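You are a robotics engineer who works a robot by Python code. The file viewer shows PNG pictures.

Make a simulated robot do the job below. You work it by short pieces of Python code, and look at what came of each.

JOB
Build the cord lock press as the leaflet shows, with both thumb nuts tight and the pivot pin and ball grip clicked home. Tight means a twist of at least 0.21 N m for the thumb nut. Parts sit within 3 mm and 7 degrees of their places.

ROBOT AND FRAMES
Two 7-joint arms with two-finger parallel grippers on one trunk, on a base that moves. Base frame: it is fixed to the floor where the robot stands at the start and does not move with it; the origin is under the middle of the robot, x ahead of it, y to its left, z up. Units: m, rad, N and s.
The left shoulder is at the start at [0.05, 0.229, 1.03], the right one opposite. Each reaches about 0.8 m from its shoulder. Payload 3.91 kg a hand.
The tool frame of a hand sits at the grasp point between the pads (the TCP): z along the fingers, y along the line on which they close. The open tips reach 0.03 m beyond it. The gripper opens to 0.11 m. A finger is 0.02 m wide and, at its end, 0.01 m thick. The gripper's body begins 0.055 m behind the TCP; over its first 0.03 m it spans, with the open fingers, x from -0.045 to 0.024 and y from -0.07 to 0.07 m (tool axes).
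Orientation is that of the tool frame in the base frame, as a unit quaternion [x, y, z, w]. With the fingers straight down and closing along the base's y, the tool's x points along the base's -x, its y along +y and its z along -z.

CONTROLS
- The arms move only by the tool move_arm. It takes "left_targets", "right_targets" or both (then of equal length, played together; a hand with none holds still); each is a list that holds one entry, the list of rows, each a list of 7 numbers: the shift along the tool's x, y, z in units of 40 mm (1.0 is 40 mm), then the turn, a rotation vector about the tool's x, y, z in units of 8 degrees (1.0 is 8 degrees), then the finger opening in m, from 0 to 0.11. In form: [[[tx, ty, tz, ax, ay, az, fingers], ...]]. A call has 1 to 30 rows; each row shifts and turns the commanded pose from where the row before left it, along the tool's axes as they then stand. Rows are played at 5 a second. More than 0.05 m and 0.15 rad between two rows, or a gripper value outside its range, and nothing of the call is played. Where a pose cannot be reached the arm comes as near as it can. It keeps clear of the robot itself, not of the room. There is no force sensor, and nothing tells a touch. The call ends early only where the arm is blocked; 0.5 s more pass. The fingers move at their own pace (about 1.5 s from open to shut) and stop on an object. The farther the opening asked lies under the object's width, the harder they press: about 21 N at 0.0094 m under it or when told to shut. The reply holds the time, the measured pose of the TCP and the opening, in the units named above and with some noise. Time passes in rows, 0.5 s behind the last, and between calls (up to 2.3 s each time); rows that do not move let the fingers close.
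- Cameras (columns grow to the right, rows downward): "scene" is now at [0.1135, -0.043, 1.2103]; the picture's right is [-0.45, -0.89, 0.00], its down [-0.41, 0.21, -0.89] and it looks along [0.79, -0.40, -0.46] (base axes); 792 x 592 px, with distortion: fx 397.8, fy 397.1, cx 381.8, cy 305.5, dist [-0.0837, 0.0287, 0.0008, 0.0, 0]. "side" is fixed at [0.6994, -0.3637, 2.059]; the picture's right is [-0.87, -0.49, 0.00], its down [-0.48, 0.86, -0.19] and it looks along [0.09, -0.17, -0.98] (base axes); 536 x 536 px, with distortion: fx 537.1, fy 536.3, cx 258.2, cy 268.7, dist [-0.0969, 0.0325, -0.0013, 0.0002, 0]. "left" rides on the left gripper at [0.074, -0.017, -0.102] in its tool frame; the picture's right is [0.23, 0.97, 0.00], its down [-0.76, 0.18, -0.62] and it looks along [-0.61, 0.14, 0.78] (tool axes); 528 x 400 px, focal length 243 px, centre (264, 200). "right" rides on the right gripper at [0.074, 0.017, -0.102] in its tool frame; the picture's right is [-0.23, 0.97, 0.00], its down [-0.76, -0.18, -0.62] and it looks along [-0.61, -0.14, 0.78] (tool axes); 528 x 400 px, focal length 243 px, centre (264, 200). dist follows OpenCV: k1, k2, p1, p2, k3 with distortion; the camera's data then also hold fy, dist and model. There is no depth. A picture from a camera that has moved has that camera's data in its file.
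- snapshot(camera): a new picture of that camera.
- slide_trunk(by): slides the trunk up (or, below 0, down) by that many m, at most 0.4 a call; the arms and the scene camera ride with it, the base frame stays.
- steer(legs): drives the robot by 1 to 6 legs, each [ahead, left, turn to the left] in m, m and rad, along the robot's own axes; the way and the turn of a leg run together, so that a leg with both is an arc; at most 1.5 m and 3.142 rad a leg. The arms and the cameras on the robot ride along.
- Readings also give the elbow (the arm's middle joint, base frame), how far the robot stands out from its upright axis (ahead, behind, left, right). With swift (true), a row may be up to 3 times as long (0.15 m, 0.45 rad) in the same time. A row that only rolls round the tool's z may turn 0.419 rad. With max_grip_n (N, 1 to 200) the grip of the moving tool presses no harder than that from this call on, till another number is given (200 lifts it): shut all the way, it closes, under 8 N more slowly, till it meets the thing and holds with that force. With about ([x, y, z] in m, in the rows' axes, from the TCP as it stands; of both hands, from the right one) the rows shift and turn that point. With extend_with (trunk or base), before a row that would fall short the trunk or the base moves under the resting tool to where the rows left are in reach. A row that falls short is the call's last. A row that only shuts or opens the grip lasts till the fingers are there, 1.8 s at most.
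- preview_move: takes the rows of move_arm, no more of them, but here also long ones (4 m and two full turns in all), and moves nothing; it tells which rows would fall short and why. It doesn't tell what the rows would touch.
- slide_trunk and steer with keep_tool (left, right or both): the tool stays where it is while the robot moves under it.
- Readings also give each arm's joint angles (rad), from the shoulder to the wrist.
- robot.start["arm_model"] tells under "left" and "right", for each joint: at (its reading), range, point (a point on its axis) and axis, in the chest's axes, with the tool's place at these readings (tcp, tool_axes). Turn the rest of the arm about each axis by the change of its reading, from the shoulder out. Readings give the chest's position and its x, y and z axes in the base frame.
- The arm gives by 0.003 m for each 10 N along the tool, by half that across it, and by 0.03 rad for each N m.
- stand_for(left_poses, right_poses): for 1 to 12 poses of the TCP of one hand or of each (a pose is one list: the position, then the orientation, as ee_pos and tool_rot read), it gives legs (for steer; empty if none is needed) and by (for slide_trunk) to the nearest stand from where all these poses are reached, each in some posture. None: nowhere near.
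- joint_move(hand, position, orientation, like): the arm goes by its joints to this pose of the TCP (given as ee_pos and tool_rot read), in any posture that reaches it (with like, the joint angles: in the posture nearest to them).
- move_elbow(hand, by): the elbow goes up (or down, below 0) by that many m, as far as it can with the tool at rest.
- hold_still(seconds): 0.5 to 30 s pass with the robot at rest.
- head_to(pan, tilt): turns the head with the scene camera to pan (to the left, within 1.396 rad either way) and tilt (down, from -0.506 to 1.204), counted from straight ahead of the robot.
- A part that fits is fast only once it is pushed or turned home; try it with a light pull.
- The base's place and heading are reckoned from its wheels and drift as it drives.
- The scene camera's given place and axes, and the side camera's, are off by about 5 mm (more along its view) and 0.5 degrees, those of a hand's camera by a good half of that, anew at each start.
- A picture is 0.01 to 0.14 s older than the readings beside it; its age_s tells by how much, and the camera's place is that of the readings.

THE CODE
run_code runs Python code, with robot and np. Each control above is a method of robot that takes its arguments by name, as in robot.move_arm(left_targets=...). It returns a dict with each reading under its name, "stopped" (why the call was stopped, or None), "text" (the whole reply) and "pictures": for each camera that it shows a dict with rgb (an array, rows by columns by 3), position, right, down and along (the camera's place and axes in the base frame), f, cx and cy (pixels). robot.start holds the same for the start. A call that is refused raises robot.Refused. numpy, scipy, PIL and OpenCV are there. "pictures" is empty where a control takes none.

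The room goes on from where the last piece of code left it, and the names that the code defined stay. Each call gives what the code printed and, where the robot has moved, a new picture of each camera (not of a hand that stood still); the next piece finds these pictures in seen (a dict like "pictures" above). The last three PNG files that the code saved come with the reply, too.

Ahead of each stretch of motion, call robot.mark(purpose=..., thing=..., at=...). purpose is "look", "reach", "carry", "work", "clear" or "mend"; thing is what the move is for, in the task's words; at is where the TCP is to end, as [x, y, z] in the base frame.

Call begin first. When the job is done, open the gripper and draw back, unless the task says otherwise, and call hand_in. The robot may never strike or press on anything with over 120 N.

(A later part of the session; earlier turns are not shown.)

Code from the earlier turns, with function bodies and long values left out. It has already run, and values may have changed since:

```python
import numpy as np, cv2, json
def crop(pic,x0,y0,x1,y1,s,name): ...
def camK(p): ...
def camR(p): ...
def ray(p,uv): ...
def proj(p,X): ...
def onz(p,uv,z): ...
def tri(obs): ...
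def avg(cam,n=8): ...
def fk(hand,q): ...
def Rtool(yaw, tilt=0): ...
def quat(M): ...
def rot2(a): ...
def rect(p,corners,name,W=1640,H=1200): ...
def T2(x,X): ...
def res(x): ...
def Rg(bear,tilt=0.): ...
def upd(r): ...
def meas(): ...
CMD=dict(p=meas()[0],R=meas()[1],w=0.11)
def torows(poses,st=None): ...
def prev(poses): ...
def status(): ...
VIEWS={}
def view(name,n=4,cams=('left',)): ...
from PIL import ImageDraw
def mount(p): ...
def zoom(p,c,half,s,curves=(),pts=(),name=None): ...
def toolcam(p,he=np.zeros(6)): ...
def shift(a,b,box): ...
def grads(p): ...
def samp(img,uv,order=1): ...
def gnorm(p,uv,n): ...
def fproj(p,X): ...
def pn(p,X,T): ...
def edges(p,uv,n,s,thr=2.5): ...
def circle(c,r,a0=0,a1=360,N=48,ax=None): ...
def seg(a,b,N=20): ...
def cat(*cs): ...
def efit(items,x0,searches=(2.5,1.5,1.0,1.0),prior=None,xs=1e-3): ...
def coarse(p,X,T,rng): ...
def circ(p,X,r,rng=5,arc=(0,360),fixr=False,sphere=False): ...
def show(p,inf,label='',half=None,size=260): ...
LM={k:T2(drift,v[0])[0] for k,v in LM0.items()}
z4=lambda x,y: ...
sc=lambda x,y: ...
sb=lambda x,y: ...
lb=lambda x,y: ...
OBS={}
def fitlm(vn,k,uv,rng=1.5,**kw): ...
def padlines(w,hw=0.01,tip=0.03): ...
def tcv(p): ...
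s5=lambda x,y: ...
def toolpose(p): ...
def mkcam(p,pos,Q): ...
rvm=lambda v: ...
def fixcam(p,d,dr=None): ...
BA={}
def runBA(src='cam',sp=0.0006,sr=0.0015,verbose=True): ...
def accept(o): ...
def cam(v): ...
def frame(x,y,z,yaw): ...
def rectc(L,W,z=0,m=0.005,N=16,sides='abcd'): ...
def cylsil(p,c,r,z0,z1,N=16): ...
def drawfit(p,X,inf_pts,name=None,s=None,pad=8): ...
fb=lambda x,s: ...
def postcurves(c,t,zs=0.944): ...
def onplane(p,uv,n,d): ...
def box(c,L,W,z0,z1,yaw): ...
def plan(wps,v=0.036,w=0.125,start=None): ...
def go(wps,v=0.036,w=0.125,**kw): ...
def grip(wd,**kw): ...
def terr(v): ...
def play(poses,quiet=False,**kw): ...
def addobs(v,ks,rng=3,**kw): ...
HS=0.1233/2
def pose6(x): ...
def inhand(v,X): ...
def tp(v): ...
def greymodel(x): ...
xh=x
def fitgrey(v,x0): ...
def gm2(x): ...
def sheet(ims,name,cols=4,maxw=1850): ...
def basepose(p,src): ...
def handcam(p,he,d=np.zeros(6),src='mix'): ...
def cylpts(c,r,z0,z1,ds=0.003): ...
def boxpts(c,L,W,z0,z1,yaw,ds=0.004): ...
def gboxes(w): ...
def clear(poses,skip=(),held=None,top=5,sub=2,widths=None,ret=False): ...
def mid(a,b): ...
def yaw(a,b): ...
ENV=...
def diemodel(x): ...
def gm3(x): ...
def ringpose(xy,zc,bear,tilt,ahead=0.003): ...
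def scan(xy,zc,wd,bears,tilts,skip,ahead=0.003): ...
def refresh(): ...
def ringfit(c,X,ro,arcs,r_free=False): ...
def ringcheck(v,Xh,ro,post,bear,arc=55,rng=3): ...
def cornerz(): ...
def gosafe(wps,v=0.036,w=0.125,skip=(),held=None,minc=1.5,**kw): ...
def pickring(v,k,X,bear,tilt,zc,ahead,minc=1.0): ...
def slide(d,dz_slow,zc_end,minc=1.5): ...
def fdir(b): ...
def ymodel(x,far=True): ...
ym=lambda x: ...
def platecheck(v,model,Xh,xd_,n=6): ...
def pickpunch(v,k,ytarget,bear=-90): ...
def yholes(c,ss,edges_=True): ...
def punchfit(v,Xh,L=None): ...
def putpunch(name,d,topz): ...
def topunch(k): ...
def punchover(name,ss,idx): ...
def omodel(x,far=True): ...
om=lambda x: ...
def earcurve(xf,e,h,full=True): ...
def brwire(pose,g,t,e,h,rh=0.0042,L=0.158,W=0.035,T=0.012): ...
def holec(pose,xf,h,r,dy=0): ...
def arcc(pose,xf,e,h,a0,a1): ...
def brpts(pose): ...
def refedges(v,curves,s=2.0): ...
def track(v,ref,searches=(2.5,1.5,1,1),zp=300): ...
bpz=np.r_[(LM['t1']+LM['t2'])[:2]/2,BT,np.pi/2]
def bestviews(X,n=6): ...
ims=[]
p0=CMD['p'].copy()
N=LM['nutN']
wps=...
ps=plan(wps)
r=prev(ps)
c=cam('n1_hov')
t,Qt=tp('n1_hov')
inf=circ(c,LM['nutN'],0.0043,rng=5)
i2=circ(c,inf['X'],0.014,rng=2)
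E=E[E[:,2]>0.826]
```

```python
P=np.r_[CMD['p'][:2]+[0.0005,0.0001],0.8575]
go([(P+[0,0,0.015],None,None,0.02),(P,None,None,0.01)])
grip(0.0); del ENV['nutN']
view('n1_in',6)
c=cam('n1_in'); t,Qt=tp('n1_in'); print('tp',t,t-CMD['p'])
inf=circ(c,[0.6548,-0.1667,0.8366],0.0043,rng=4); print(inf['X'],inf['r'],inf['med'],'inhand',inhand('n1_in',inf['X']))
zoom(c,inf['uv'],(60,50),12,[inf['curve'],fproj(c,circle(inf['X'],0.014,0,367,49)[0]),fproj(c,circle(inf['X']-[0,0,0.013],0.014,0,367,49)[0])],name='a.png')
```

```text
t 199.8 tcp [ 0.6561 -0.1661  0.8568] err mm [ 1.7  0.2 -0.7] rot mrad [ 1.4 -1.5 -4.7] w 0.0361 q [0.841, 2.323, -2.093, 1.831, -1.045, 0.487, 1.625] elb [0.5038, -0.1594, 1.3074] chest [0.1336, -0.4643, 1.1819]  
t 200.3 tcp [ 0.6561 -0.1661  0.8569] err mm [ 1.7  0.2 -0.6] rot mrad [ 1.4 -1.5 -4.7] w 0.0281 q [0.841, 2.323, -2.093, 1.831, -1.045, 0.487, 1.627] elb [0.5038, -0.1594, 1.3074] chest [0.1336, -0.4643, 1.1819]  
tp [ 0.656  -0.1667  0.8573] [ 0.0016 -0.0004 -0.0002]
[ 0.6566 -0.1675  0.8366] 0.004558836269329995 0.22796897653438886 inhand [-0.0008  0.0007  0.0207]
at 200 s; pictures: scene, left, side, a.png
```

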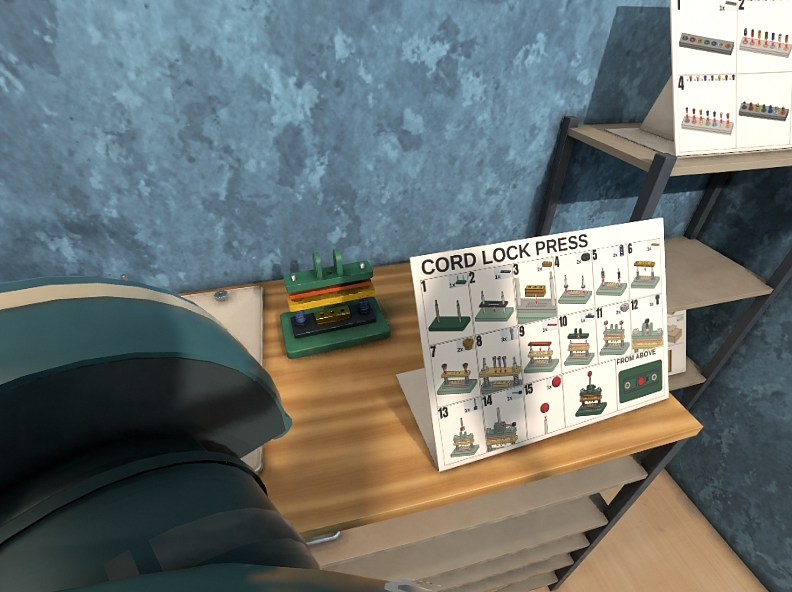

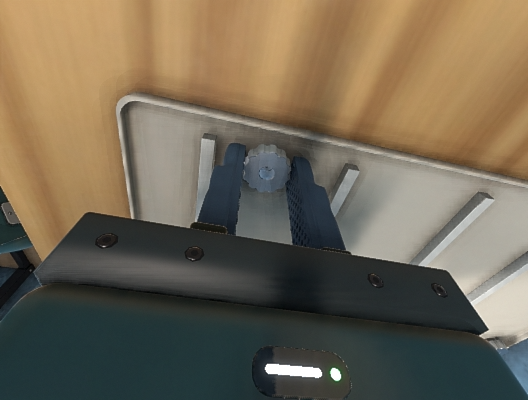

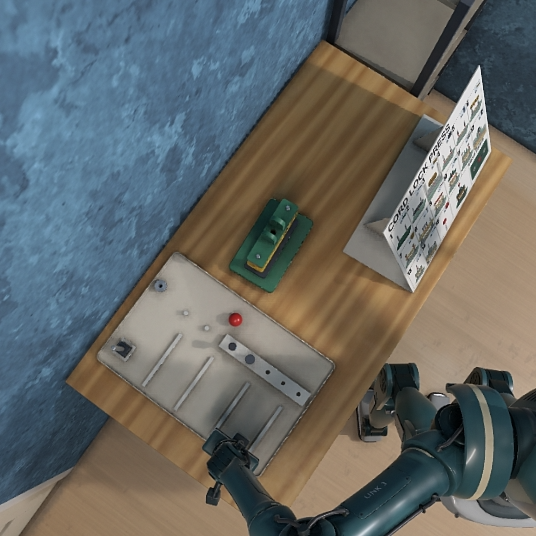

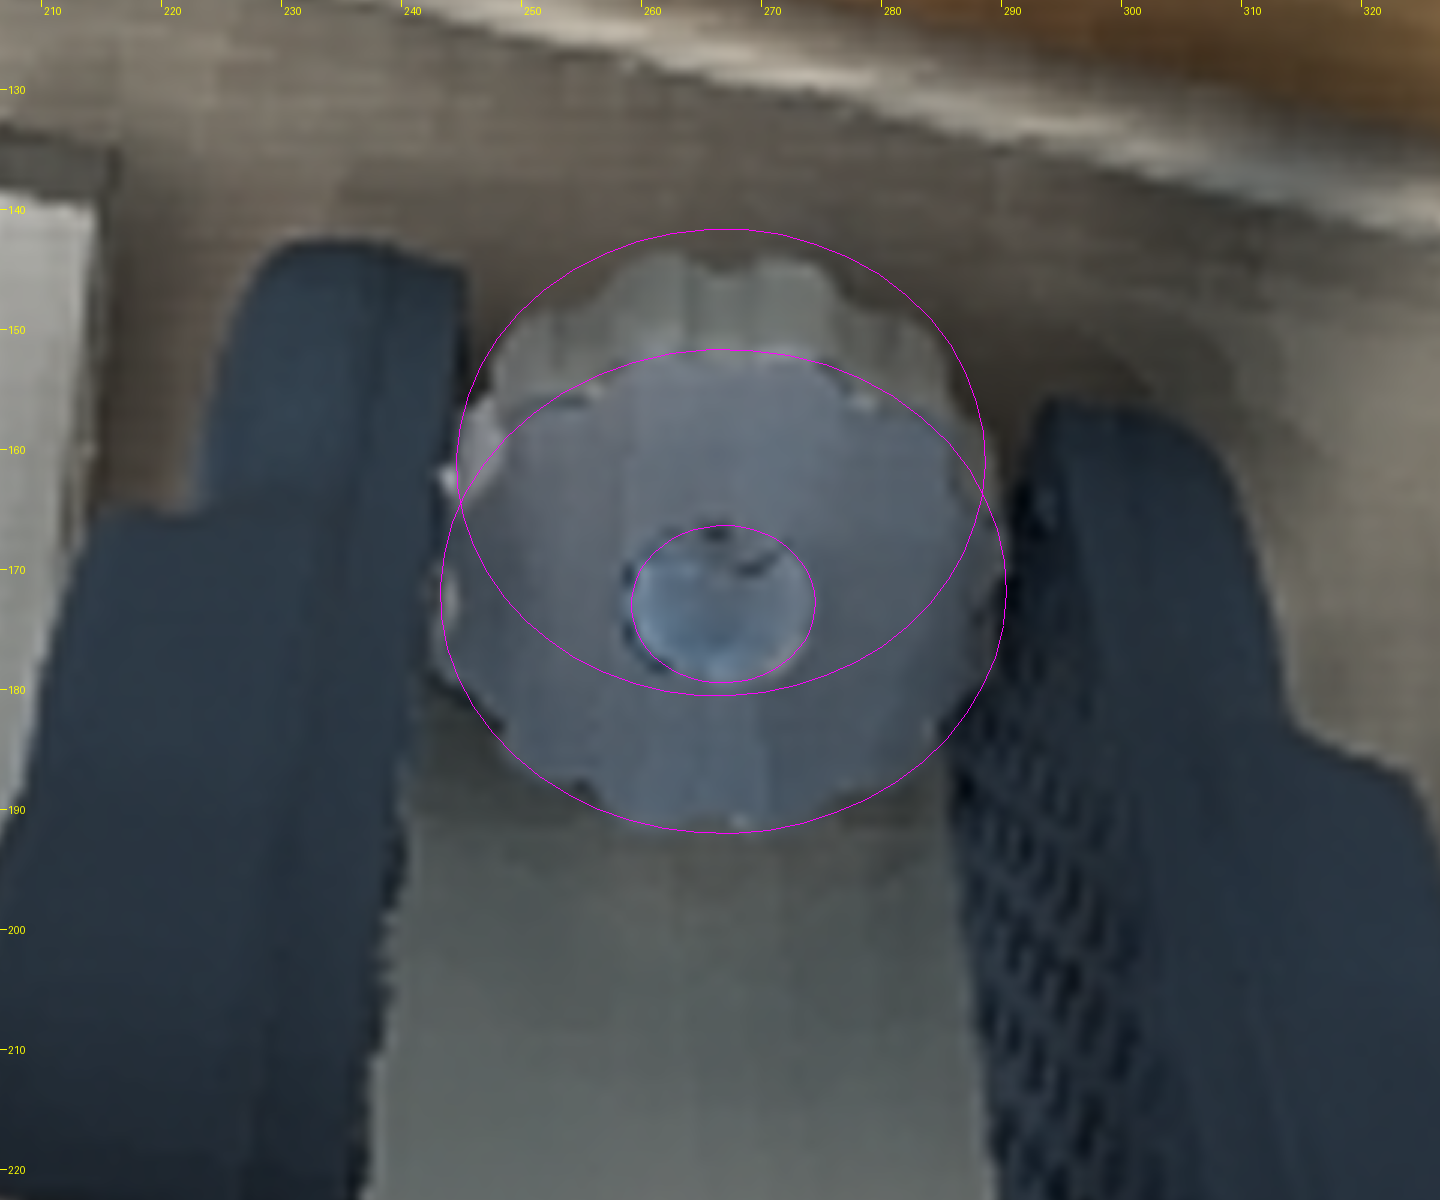

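```python
def nutmodel(x,r0=0.0136,a=0.0005,arc=(0,360),N=144,z=0):
    th=np.radians(arc[0]+(arc[1]-arc[0])*(np.arange(N)+.5)/N); f=lambda t:(r0+a*np.cos(12*(t-x[3])))[:,None]*np.c_[np.cos(t),np.sin(t),0*t]
    X=f(th); T=f(th+1e-4)-X; T/=np.linalg.norm(T,axis=1)[:,None]; return X+x[:3]+[0,0,z],T
def nutfit(v,X,zp=1e3,rng=(2,1.5,1,1),hole=True):
    c=cam(v); best=None
    for ph in np.radians([0,10,20]):
        fn=lambda x:cat(nutmodel(x,x[4],x[5]),circle(x[:3],0.0044,N=36)) if hole else nutmodel(x,x[4],x[5])
        x,inf=efit([(c,fn)],np.r_[X,ph,NR[0],NR[1]],rng,prior=lambda x:np.r_[(x[2]-X[2])*zp,(x[4:]-NR)*NW],xs=np.array([1e-3]*3+[.05,1e-3,1e-3]))
        if best is None or inf['rms']<best[1]['rms']: best=(x,inf,fn)
    x,inf,fn=best; inf['curve']=fproj(c,nutmodel(x,x[4],x[5],(0,362.5),145)[0]); inf['uv']=fproj(c,x[:3])[0]; return x,inf
NR=np.array([0.0136,0.0005]); NW=100
x,inf=nutfit('n1_hov',np.array([0.6548,-0.1667,0.8366]),zp=1e5); print(x,np.degrees(x[3]),inf['rms'],inf['med']); im1=zoom(cam('n1_hov'),inf['uv'],30,12,[inf['curve']])
NR=x[4:].copy(); NW=1e5
x,inf=nutfit('n1_in',np.array([0.6566,-0.1675,0.8366]),zp=1e2); print(x,np.degrees(x[3]),inf['rms'],inf['med'],inhand('n1_in',x[:3])); im2=zoom(cam('n1_in'),inf['uv'],30,12,[inf['curve']])
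sheet([im1,im2],'a.png')
p0=CMD['p'].copy(); T1=LM['t1']
for b_ in (100,110,120):
    wps=[(p0+[0,0,0.03],None,None,0.02),(p0+[0.02,-0.06,0.12],Rg(88)),(np.r_[T1[:2]+[-0.02,0.05],1.042],Rg(b_-3)),(np.r_[T1[:2],1.04],Rg(b_))]
    ps=plan(wps); rows=torows(ps)
    for n_ in (13,14):
        rr=rows+[[0,0,1.,0,0,0,0]]+[[0,0,0,0,0,3.0*n_/4,0]]*4
        print(b_,n_,len(rr),robot.preview_move(left_targets=[rr])['text'])
```

```text
[ 0.6547 -0.1668  0.8366  0.4065  0.0135  0.0006] 23.292050131434312 0.37247990821939353 0.2097687167978881
[ 0.6565 -0.1675  0.8371  0.3863  0.0135  0.0006] 22.13155241940254 0.4133518824266294 0.28320704986982964 [-0.0007  0.0005  0.0203]
100 13 21 every row is in reach
100 14 21 left hand would fall short: row 21 (row 21: joint 7 at its end (1 is at the shoulder); short by 0.0 m and 0.052 rad; another posture of the arm reaches the last pose; with extend_with the robot looks for a place from which the rows are in reach)
110 13 21 every row is in reach
110 14 21 every row is in reach
120 13 21 every row is in reach
120 14 21 every row is in reach
at 200 s; pictures: scene, side, a.png
```

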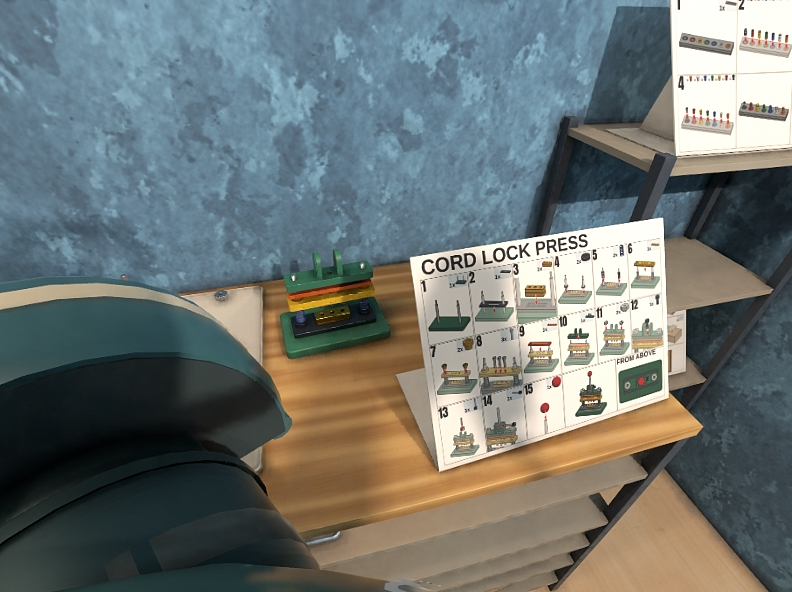

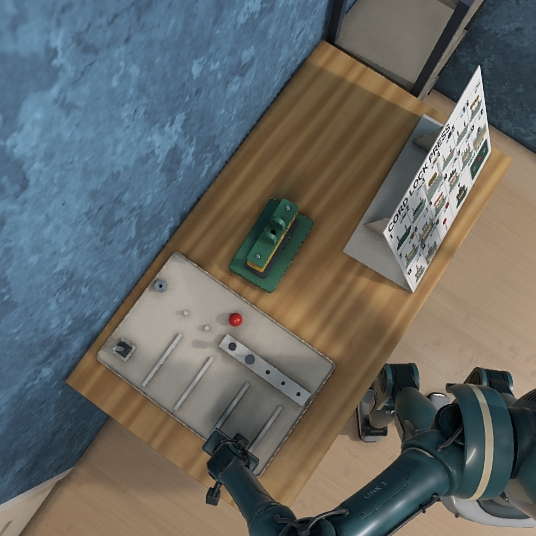

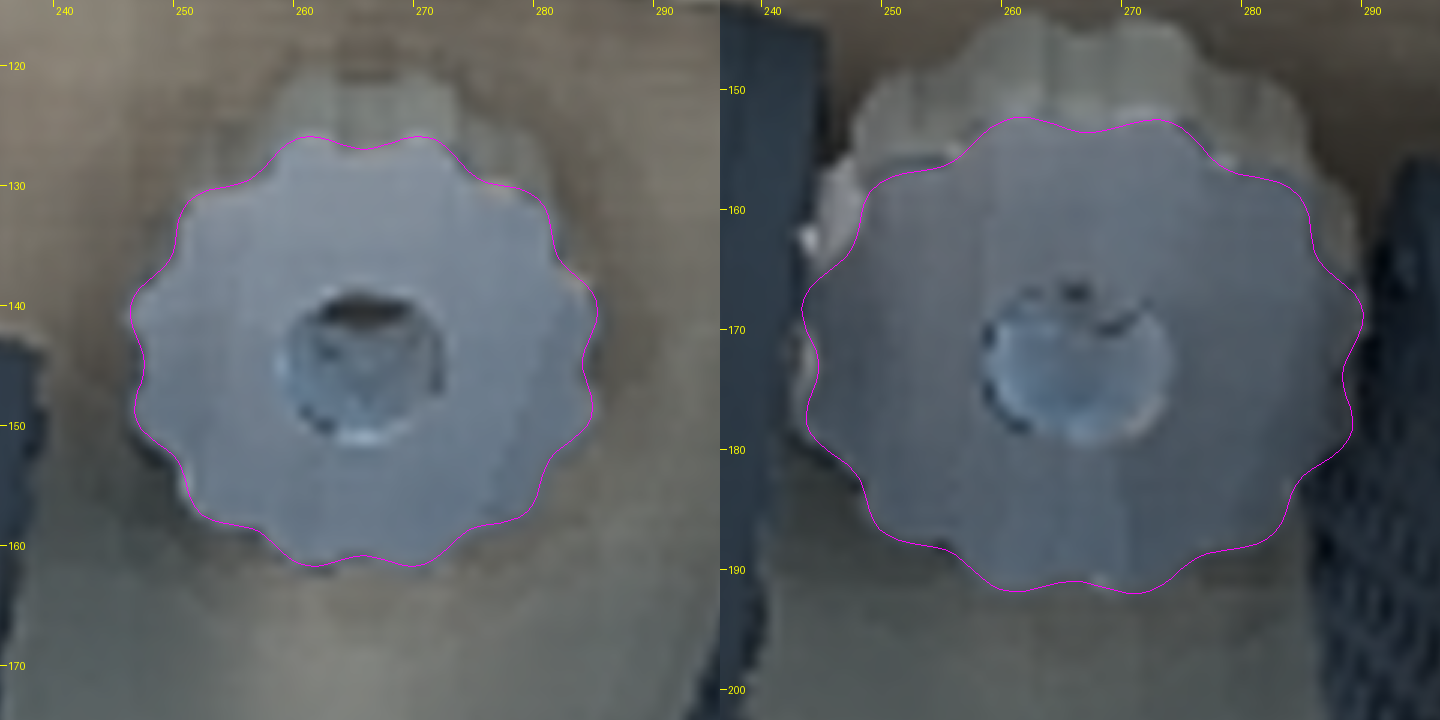

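```python
Nh=np.array([-0.0007,0.0005,0.0205])
Q=Rg(104); xy=(T1-Q@Nh)[:2]
robot.mark(purpose='carry',thing='thumb nut',at=[float(xy[0]),float(xy[1]),0.996])
gosafe([(p0+[0,0,0.03],None,None,0.02),(p0+[0.02,-0.06,0.12],Rg(88)),(np.r_[xy+[-0.02,0.05],1.04],Rg(101)),(np.r_[xy,1.036],Q)],held=([-0.015,-0.015,0.02],[0.015,0.015,0.034]),minc=1.0)
view('n1_up',6,cams=('left','scene'))
c=cam('n1_up'); t,Qt=tp('n1_up'); print('tp',t,t-CMD['p'])
zoom(c,(264,130),(120,100),7,curves=[fproj(c,w_) for w_ in brwire(bpz,0.0135,0.009,0.0155,0.029)],pts=fproj(c,np.array([LM['t1'],LM['t2']])),name='a.png')
zoom(cam('n1_up_scene'),(305,255),(45,45),14,name='b.png')
```

```text
clear [('rails', 'tip-', 7.7, '1/32'), ('rim', 'held', 8.3, '1/32'), ('floor', 'tip+', 8.8, '1/32'), ('bracket', 'held', 22.5, '32/32')]
t 203.9 tcp [ 0.8164 -0.5439  1.0352] err mm [ 2.2 -1.1 -0.8] rot mrad [-2.8 -0.3 -3.4] w 0.0281 q [-0.307, 2.255, -0.361, 1.485, -0.733, 1.056, 2.583] elb [0.6141, -0.368, 1.3598] chest [0.1338, -0.4641, 1.183]  
tp [ 0.8157 -0.544   1.0348] [ 0.0015 -0.0011 -0.0012]
at 204 s; pictures: scene, left, side, a.png, b.png
```

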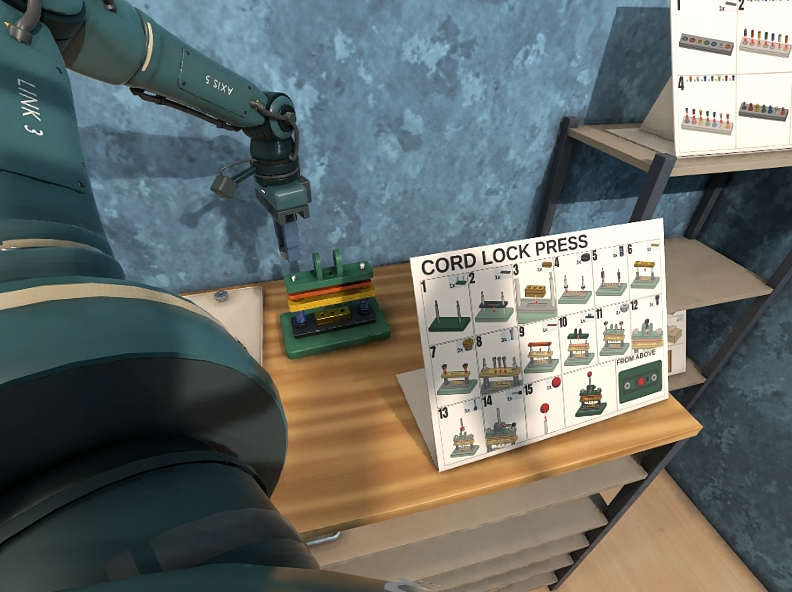

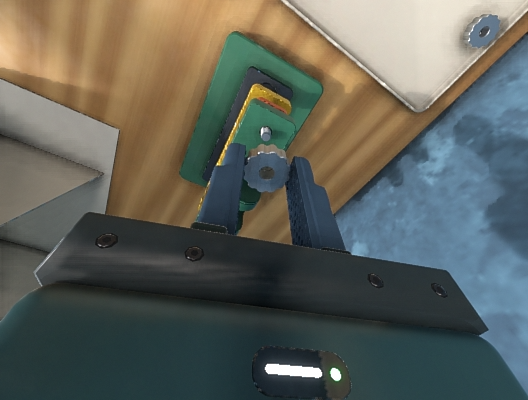

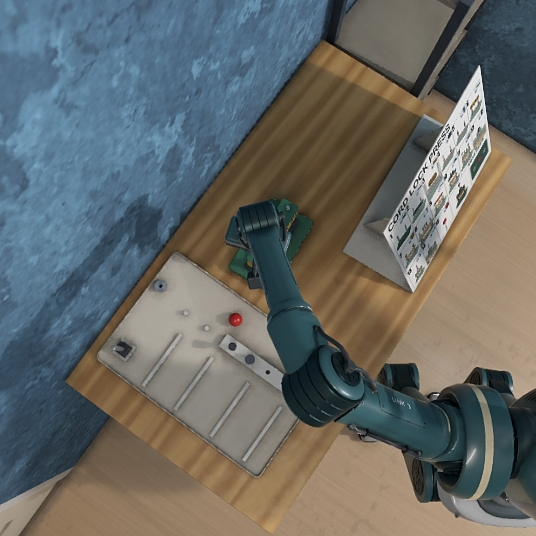

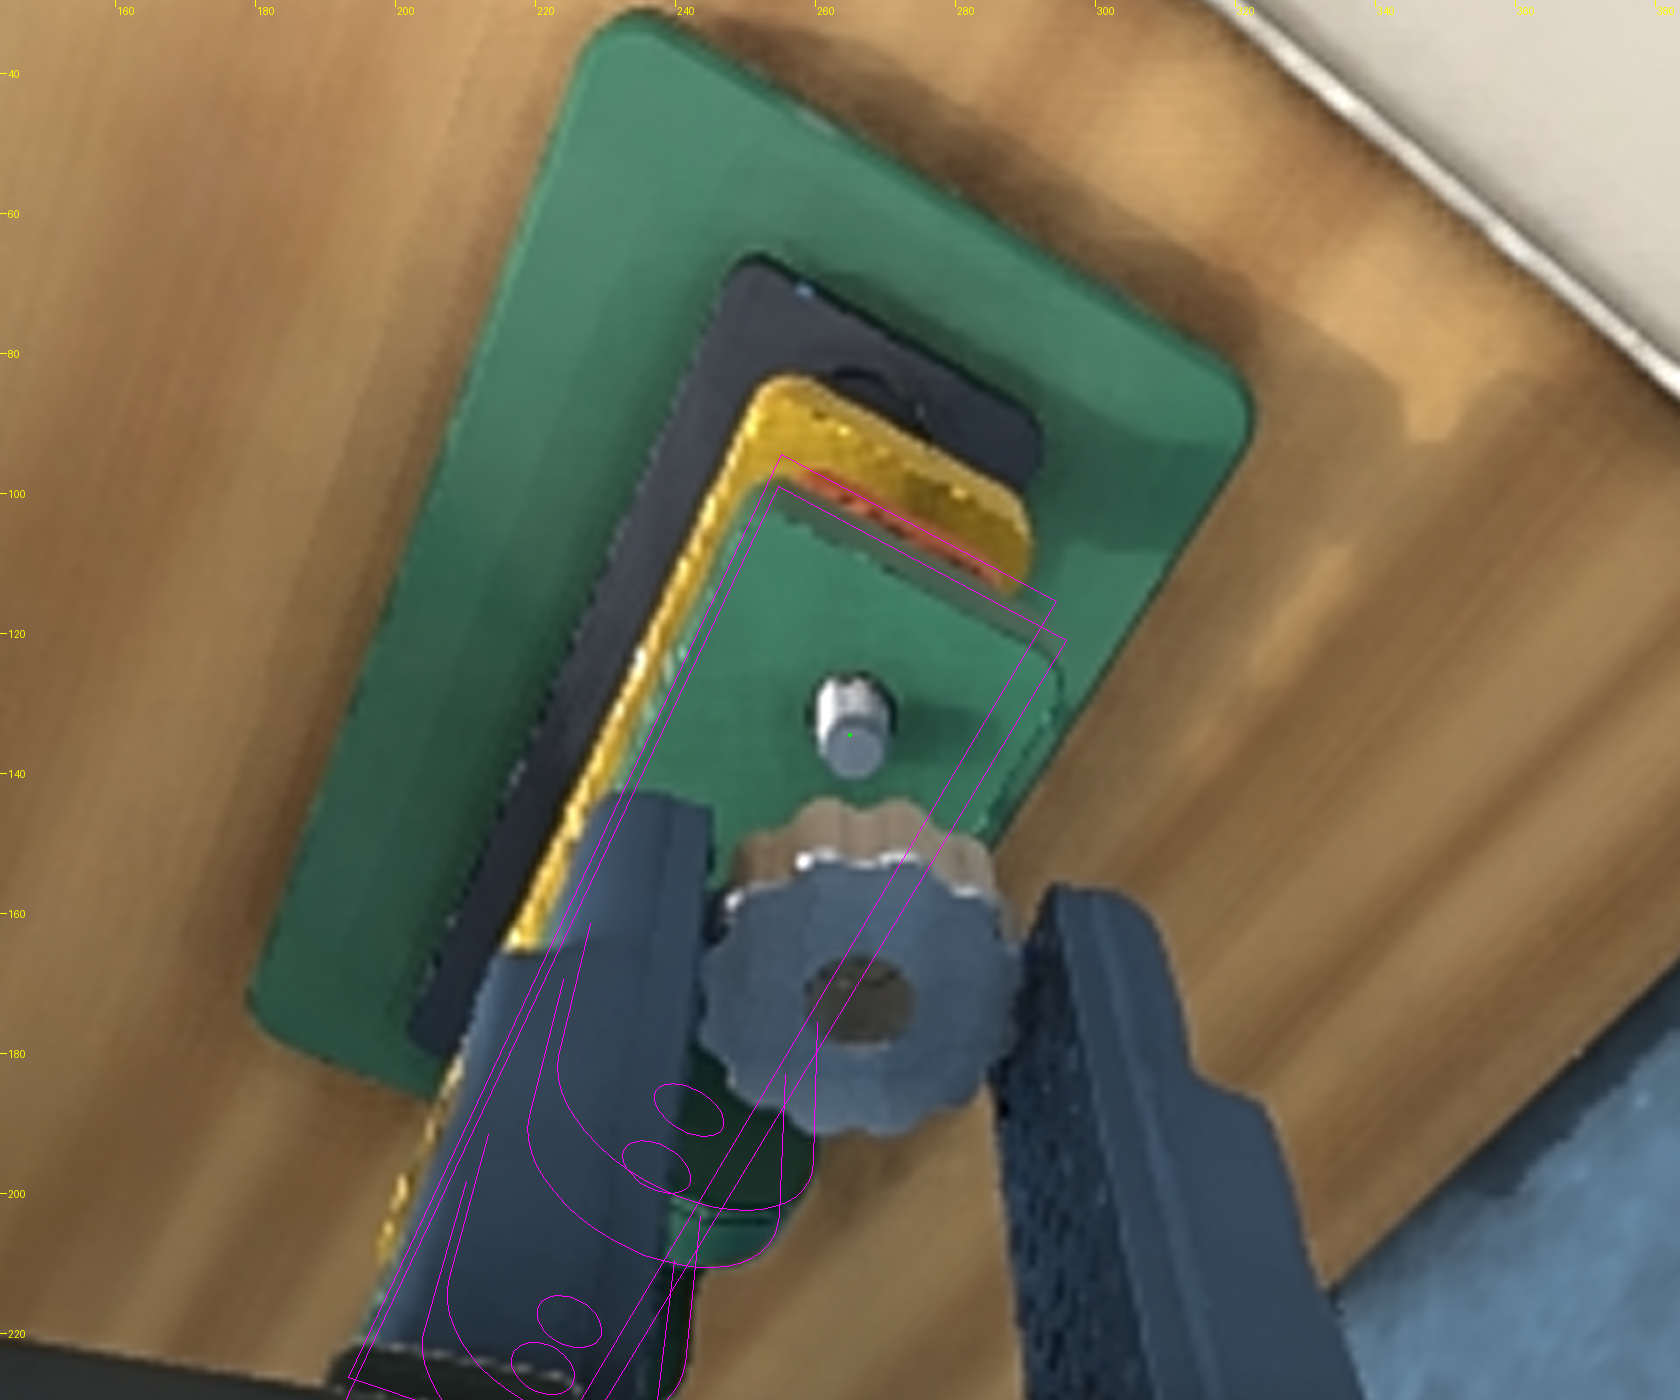

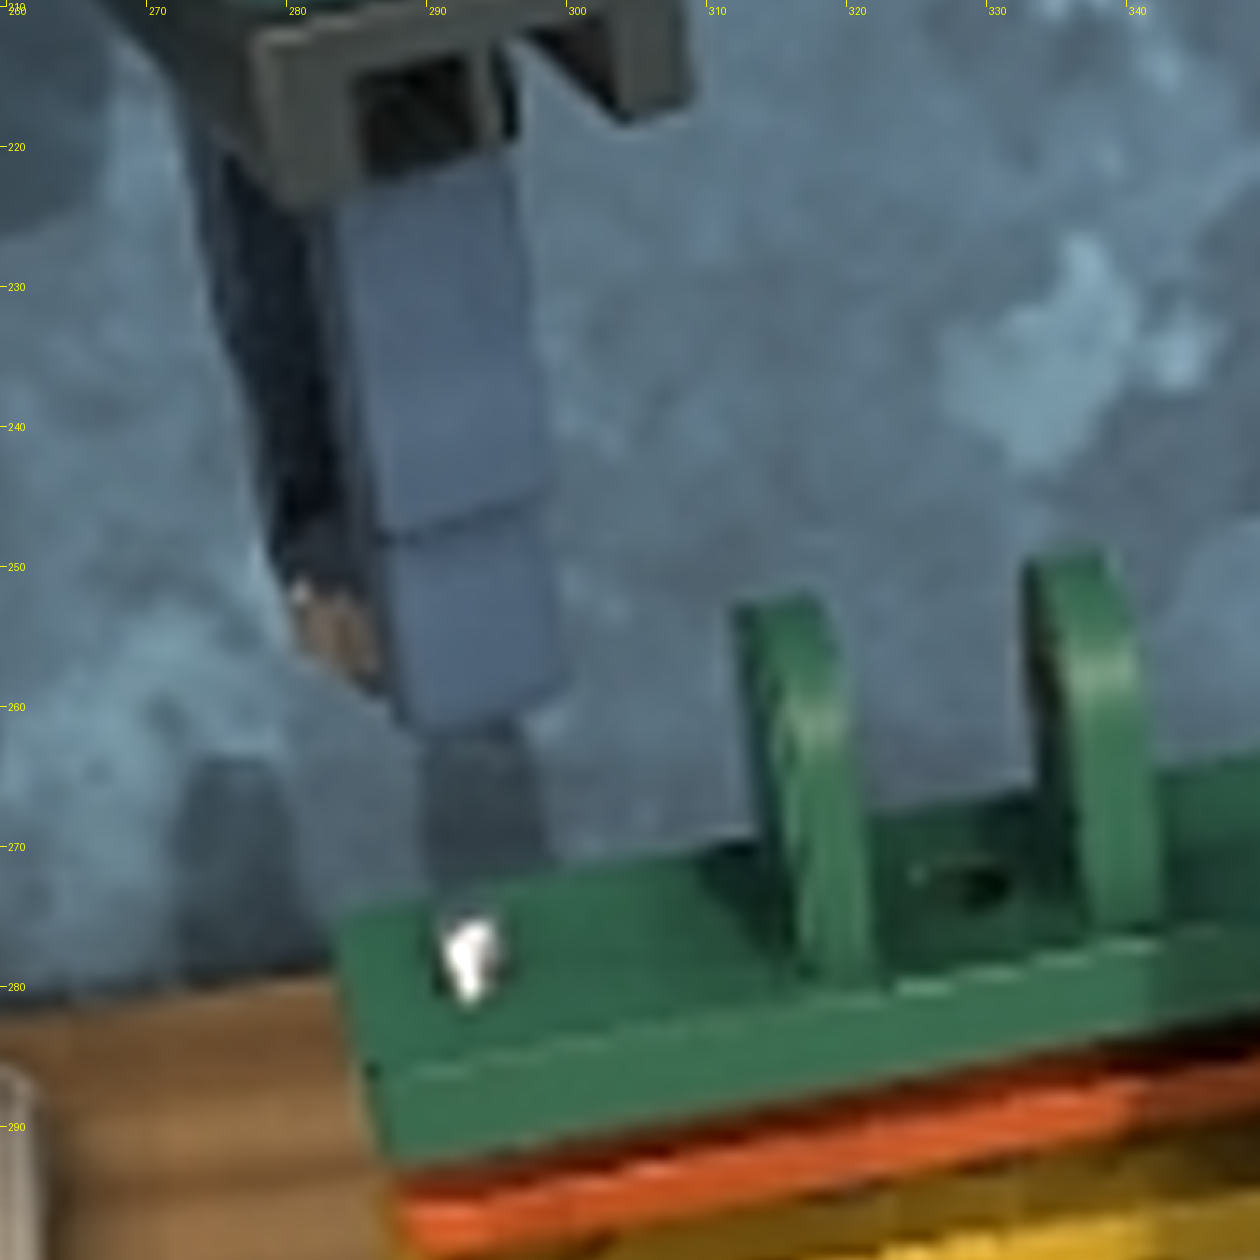

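```python
ims=addobs('n1_up',['t1','nutF'],rng=4,fixr=True)
addobs('n1_hov',['nutN'],rng=3)
accept(runBA('mix',sp=0.0007,sr=0.002,verbose=False))
print(LM['t1'],LM['t2'],LM['nutF'],LM['nutN'],BA['he'])
c=cam('n1_up'); t,Qt=tp('n1_up'); print('tp',t,t-CMD['p'])
s1=circ(c,LM['t1'],0.003,rng=3,fixr=True); print('stud',s1['X'],s1['med'])
x,inf=nutfit('n1_up',t+Qt@Nh,zp=1e3); print(x,inhand('n1_up',x[:3]),inf['med'])
# bottom rim of the nut
for h0 in (0.0105,):
    xb_,ib=efit([(c,lambda y:nutmodel(x,NR[0],NR[1],(55,155),50,-y[0]))],[h0],(2,1,1)); print('height',xb_,ib['med'])
print('corr',(s1['X']-x[:3])[:2]*1e3)
# bracket outline for tracking
def brout(x): return frame(x[0],x[1],x[2],x[3])(cat(seg([x[4]/2,-0.012,0],[x[4]/2,0.012,0],16),seg([0.05,x[5]/2,0],[0.072,x[5]/2,0],14),seg([0.06,-x[5]/2,0],[0.072,-x[5]/2,0],10)))
xo_,io=efit([(c,brout)],[0.8152,-0.606,0.9548,np.pi/2,0.156,0.033],(2.5,1.5,1),prior=lambda x:np.r_[(x[2]-0.9548)*1e4,(x[4]-0.156)*1e4,(x[3]-np.pi/2)*50]); print(xo_,io['med'])
sheet(ims+[zoom(c,(265,150),(55,60),9,[s1['curve'],inf['curve'],fproj(c,nutmodel(x,NR[0],NR[1],(55,155),50,-xb_[0])[0])],pts=fproj(c,brout(xo_)[0]))],'a.png')
```

```text
n1_up t1 r 3.0 d mm [-1.99  2.58] med 0.22
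n1_up nutF r 4.2 d mm [ 0.87 -1.06] med 0.17
n1_hov nutN r 4.34 d mm [ 1.03 -0.21] med 0.21
[ 0.8145 -0.5426  0.9617] [ 0.8149 -0.6666  0.9621] [ 0.986  -0.3903  0.8367] [ 0.6542 -0.1664  0.8367] [-0.0011 -0.0014 -0.0006  0.0051  0.0028 -0.0055]
tp [ 0.8171 -0.545   1.0355] [ 0.0029 -0.0022 -0.0005]
stud [ 0.8144 -0.5425  0.9617] 0.24537042023789718
[ 0.8177 -0.5459  1.0149  0.2021  0.0135  0.0006] [-0.0009  0.0004  0.0206] 0.2143958129471707
height [0.0111] 0.12045794602243493
corr [-3.3431  3.3739]
[ 0.8147 -0.6078  0.9548  1.569   0.156   0.0348] 0.1408280226444189
at 204 s; pictures: a.png
```

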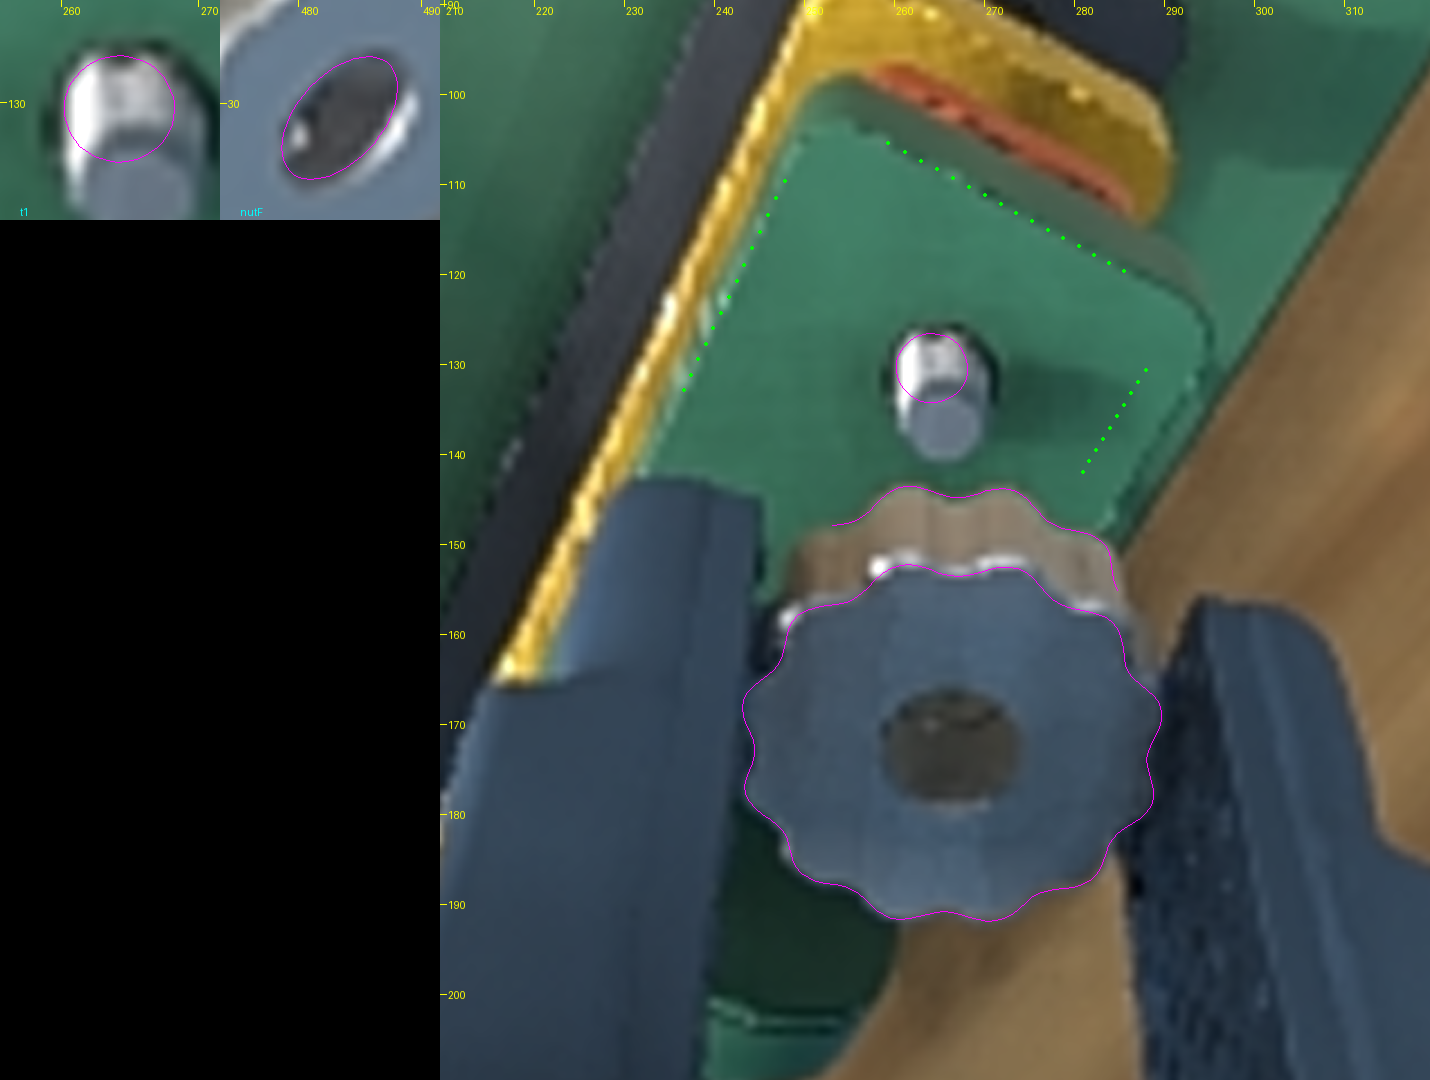

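```python
def circat(c,uv,z,r,arc=(0,360),fixr=True,s=(1.2,1,1)):
    X=onz(c,np.array(uv,float),z); fn=lambda x: circle([x[0],x[1],z],x[2],*arc)
    x,inf=efit([(c,fn)],[X[0],X[1],r],s,prior=lambda x:(x[2]-r)*(1e5 if fixr else 1e2))
    C_=np.array([x[0],x[1],z]); inf.update(X=C_,r=x[2],uv=fproj(c,C_)[0],curve=fproj(c,circle(C_,x[2],0,367.5,49)[0])); return inf
s1=circat(c,(265.6,136.5),0.9635,0.0031); OBS[('n1_up','t1')]=s1['uv']; print(s1['uv'])
accept(runBA('mix',sp=0.0007,sr=0.002,verbose=False))
print(LM['t1'],LM['t2'],LM['nutF'],LM['nutN'],BA['he'])
c=cam('n1_up'); t,Qt=tp('n1_up'); print('tp',t,t-CMD['p'])
s1=circat(c,(265.6,136.5),LM['t1'][2],0.0031); print('stud',s1['X'],s1['med'])
x,inf=nutfit('n1_up',t+Qt@Nh,zp=1e3); Nh=inhand('n1_up',x[:3]); print(x,Nh,inf['med'])
print('corr',(s1['X']-x[:3])[:2]*1e3)
zb=0.9545; X=s1['X']
cur=cat(seg([X[0]-0.012,X[1]+0.0155,zb],[X[0]+0.012,X[1]+0.0155,zb],16),seg([X[0]-0.0185,X[1]-0.012,zb],[X[0]-0.0185,X[1]+0.010,zb],14),seg([X[0]+0.0185,X[1]-0.003,zb],[X[0]+0.0185,X[1]+0.010,zb],10),
  seg([X[0]-0.045,X[1]+0.0359,0.8415],[X[0]+0.045,X[1]+0.0359,0.8415],30),seg([X[0]-0.0583,X[1]-0.1,0.8415],[X[0]-0.0583,X[1]+0.02,0.8415],30),seg([X[0]+0.0583,X[1]-0.01,0.8415],[X[0]+0.0583,X[1]+0.02,0.8415],12),
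  seg([X[0]-0.02,X[1]+xh[6]/2-HS,0.8502],[X[0]+0.02,X[1]+xh[6]/2-HS,0.8502],16),seg([X[0]-xh[7]/2,X[1]-0.1,0.8502],[X[0]-xh[7]/2,X[1]+0.01,0.8502],26))
REF=refedges('n1_up',cur,2.5); ST=s1['X'].copy()
zoom(c,(255,115),(85,85),9,[s1['curve'],inf['curve']],pts=fproj(c,REF[0]),name='a.png')
```

```text
[265.5269 136.9114]
[ 0.8152 -0.5437  0.9634] [ 0.8153 -0.6668  0.9636] [ 0.986  -0.3904  0.8367] [ 0.6542 -0.1664  0.8367] [-0.001  -0.0016 -0.0006  0.0047  0.0036 -0.0047]
tp [ 0.8151 -0.5433  1.0346] [ 0.0009 -0.0005 -0.0014]
stud [ 0.8151 -0.5437  0.9634] 0.24679302076854637
[ 0.8156 -0.5441  1.0141  0.1864  0.0135  0.0006] [-0.0008  0.0004  0.0205] 0.22084219779571884
corr [-0.5081  0.3676]
at 204 s; pictures: a.png
```

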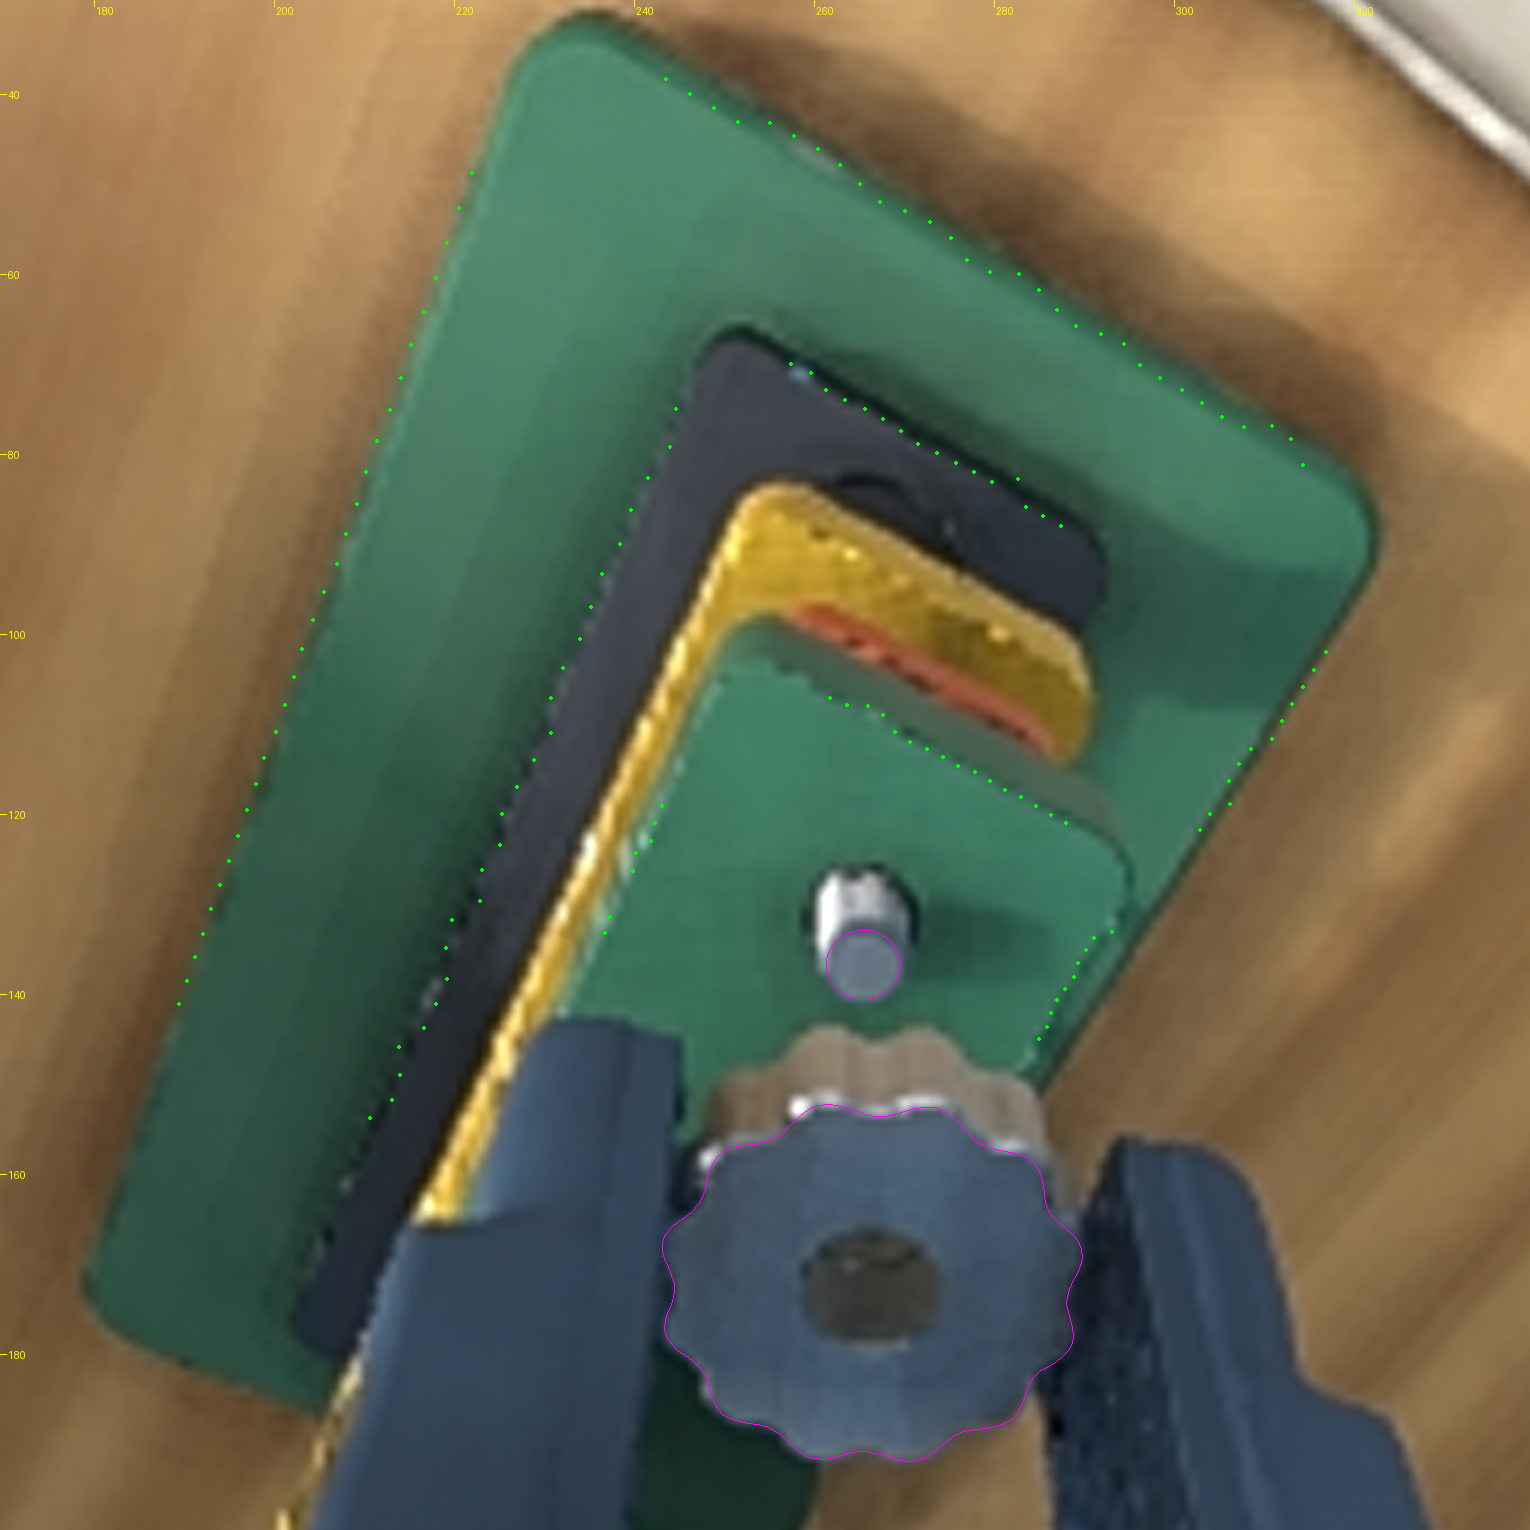

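```python
def track(v,ref,C_,searches=(2.5,1.5,1,1),zp=300):
    c=cam(v); C_=np.array(C_,float)
    def fn(x):
        Q=rvm([x[4],x[5],x[3]]); return (ref[0]-C_)@Q.T+C_+x[:3],ref[1]@Q.T
    x,inf=efit([(c,fn)],np.zeros(6),searches,prior=lambda x:np.r_[x[2]*zp,x[4:]*80,x[3]*30])
    return x,inf,fn
go([(np.r_[CMD['p'][:2]+[-0.0002,0.0001],1.0005],None,None,0.015)])
view('n1_lo',6,cams=('left','scene'))
c=cam('n1_lo'); t,Qt=tp('n1_lo'); print('tp',t,t-CMD['p'])
x,inf,fn=track('n1_lo',REF,ST); print(x,inf['med'],inf['n'])
xn,i2=nutfit('n1_lo',t+Qt@Nh,zp=1e4); print('nut',xn,inhand('n1_lo',xn[:3]),'corr',(ST+x[:3]-xn[:3])*1e3)
zoom(c,(255,120),(95,90),9,[i2['curve']],pts=fproj(c,fn(x)[0]),name='a.png')
zoom(cam('n1_lo_scene'),(300,265),(30,30),20,name='b.png')
```

```text
t 205.0 tcp [ 0.8145 -0.5444  0.9978] err mm [ 0.5 -1.7 -2.7] rot mrad [-2.8 -0.3 -6.2] w 0.0281 q [-0.375, 2.222, -0.351, 1.504, -0.754, 0.974, 2.597] elb [0.6232, -0.3709, 1.3471] chest [0.134, -0.4642, 1.183]  
tp [ 0.8146 -0.5445  0.9991] [ 0.0006 -0.0018 -0.0014]
[ 0.0008 -0.0007 -0.0017  0.0023 -0.0019  0.0005] 0.16658692109012074 143
nut [ 0.8151 -0.5453  0.9786  0.1879  0.0135  0.0006] [-0.0008  0.0003  0.0205] corr [  0.8068   0.9053 -16.8953]
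at 205 s; pictures: scene, left, side, a.png, b.png
```

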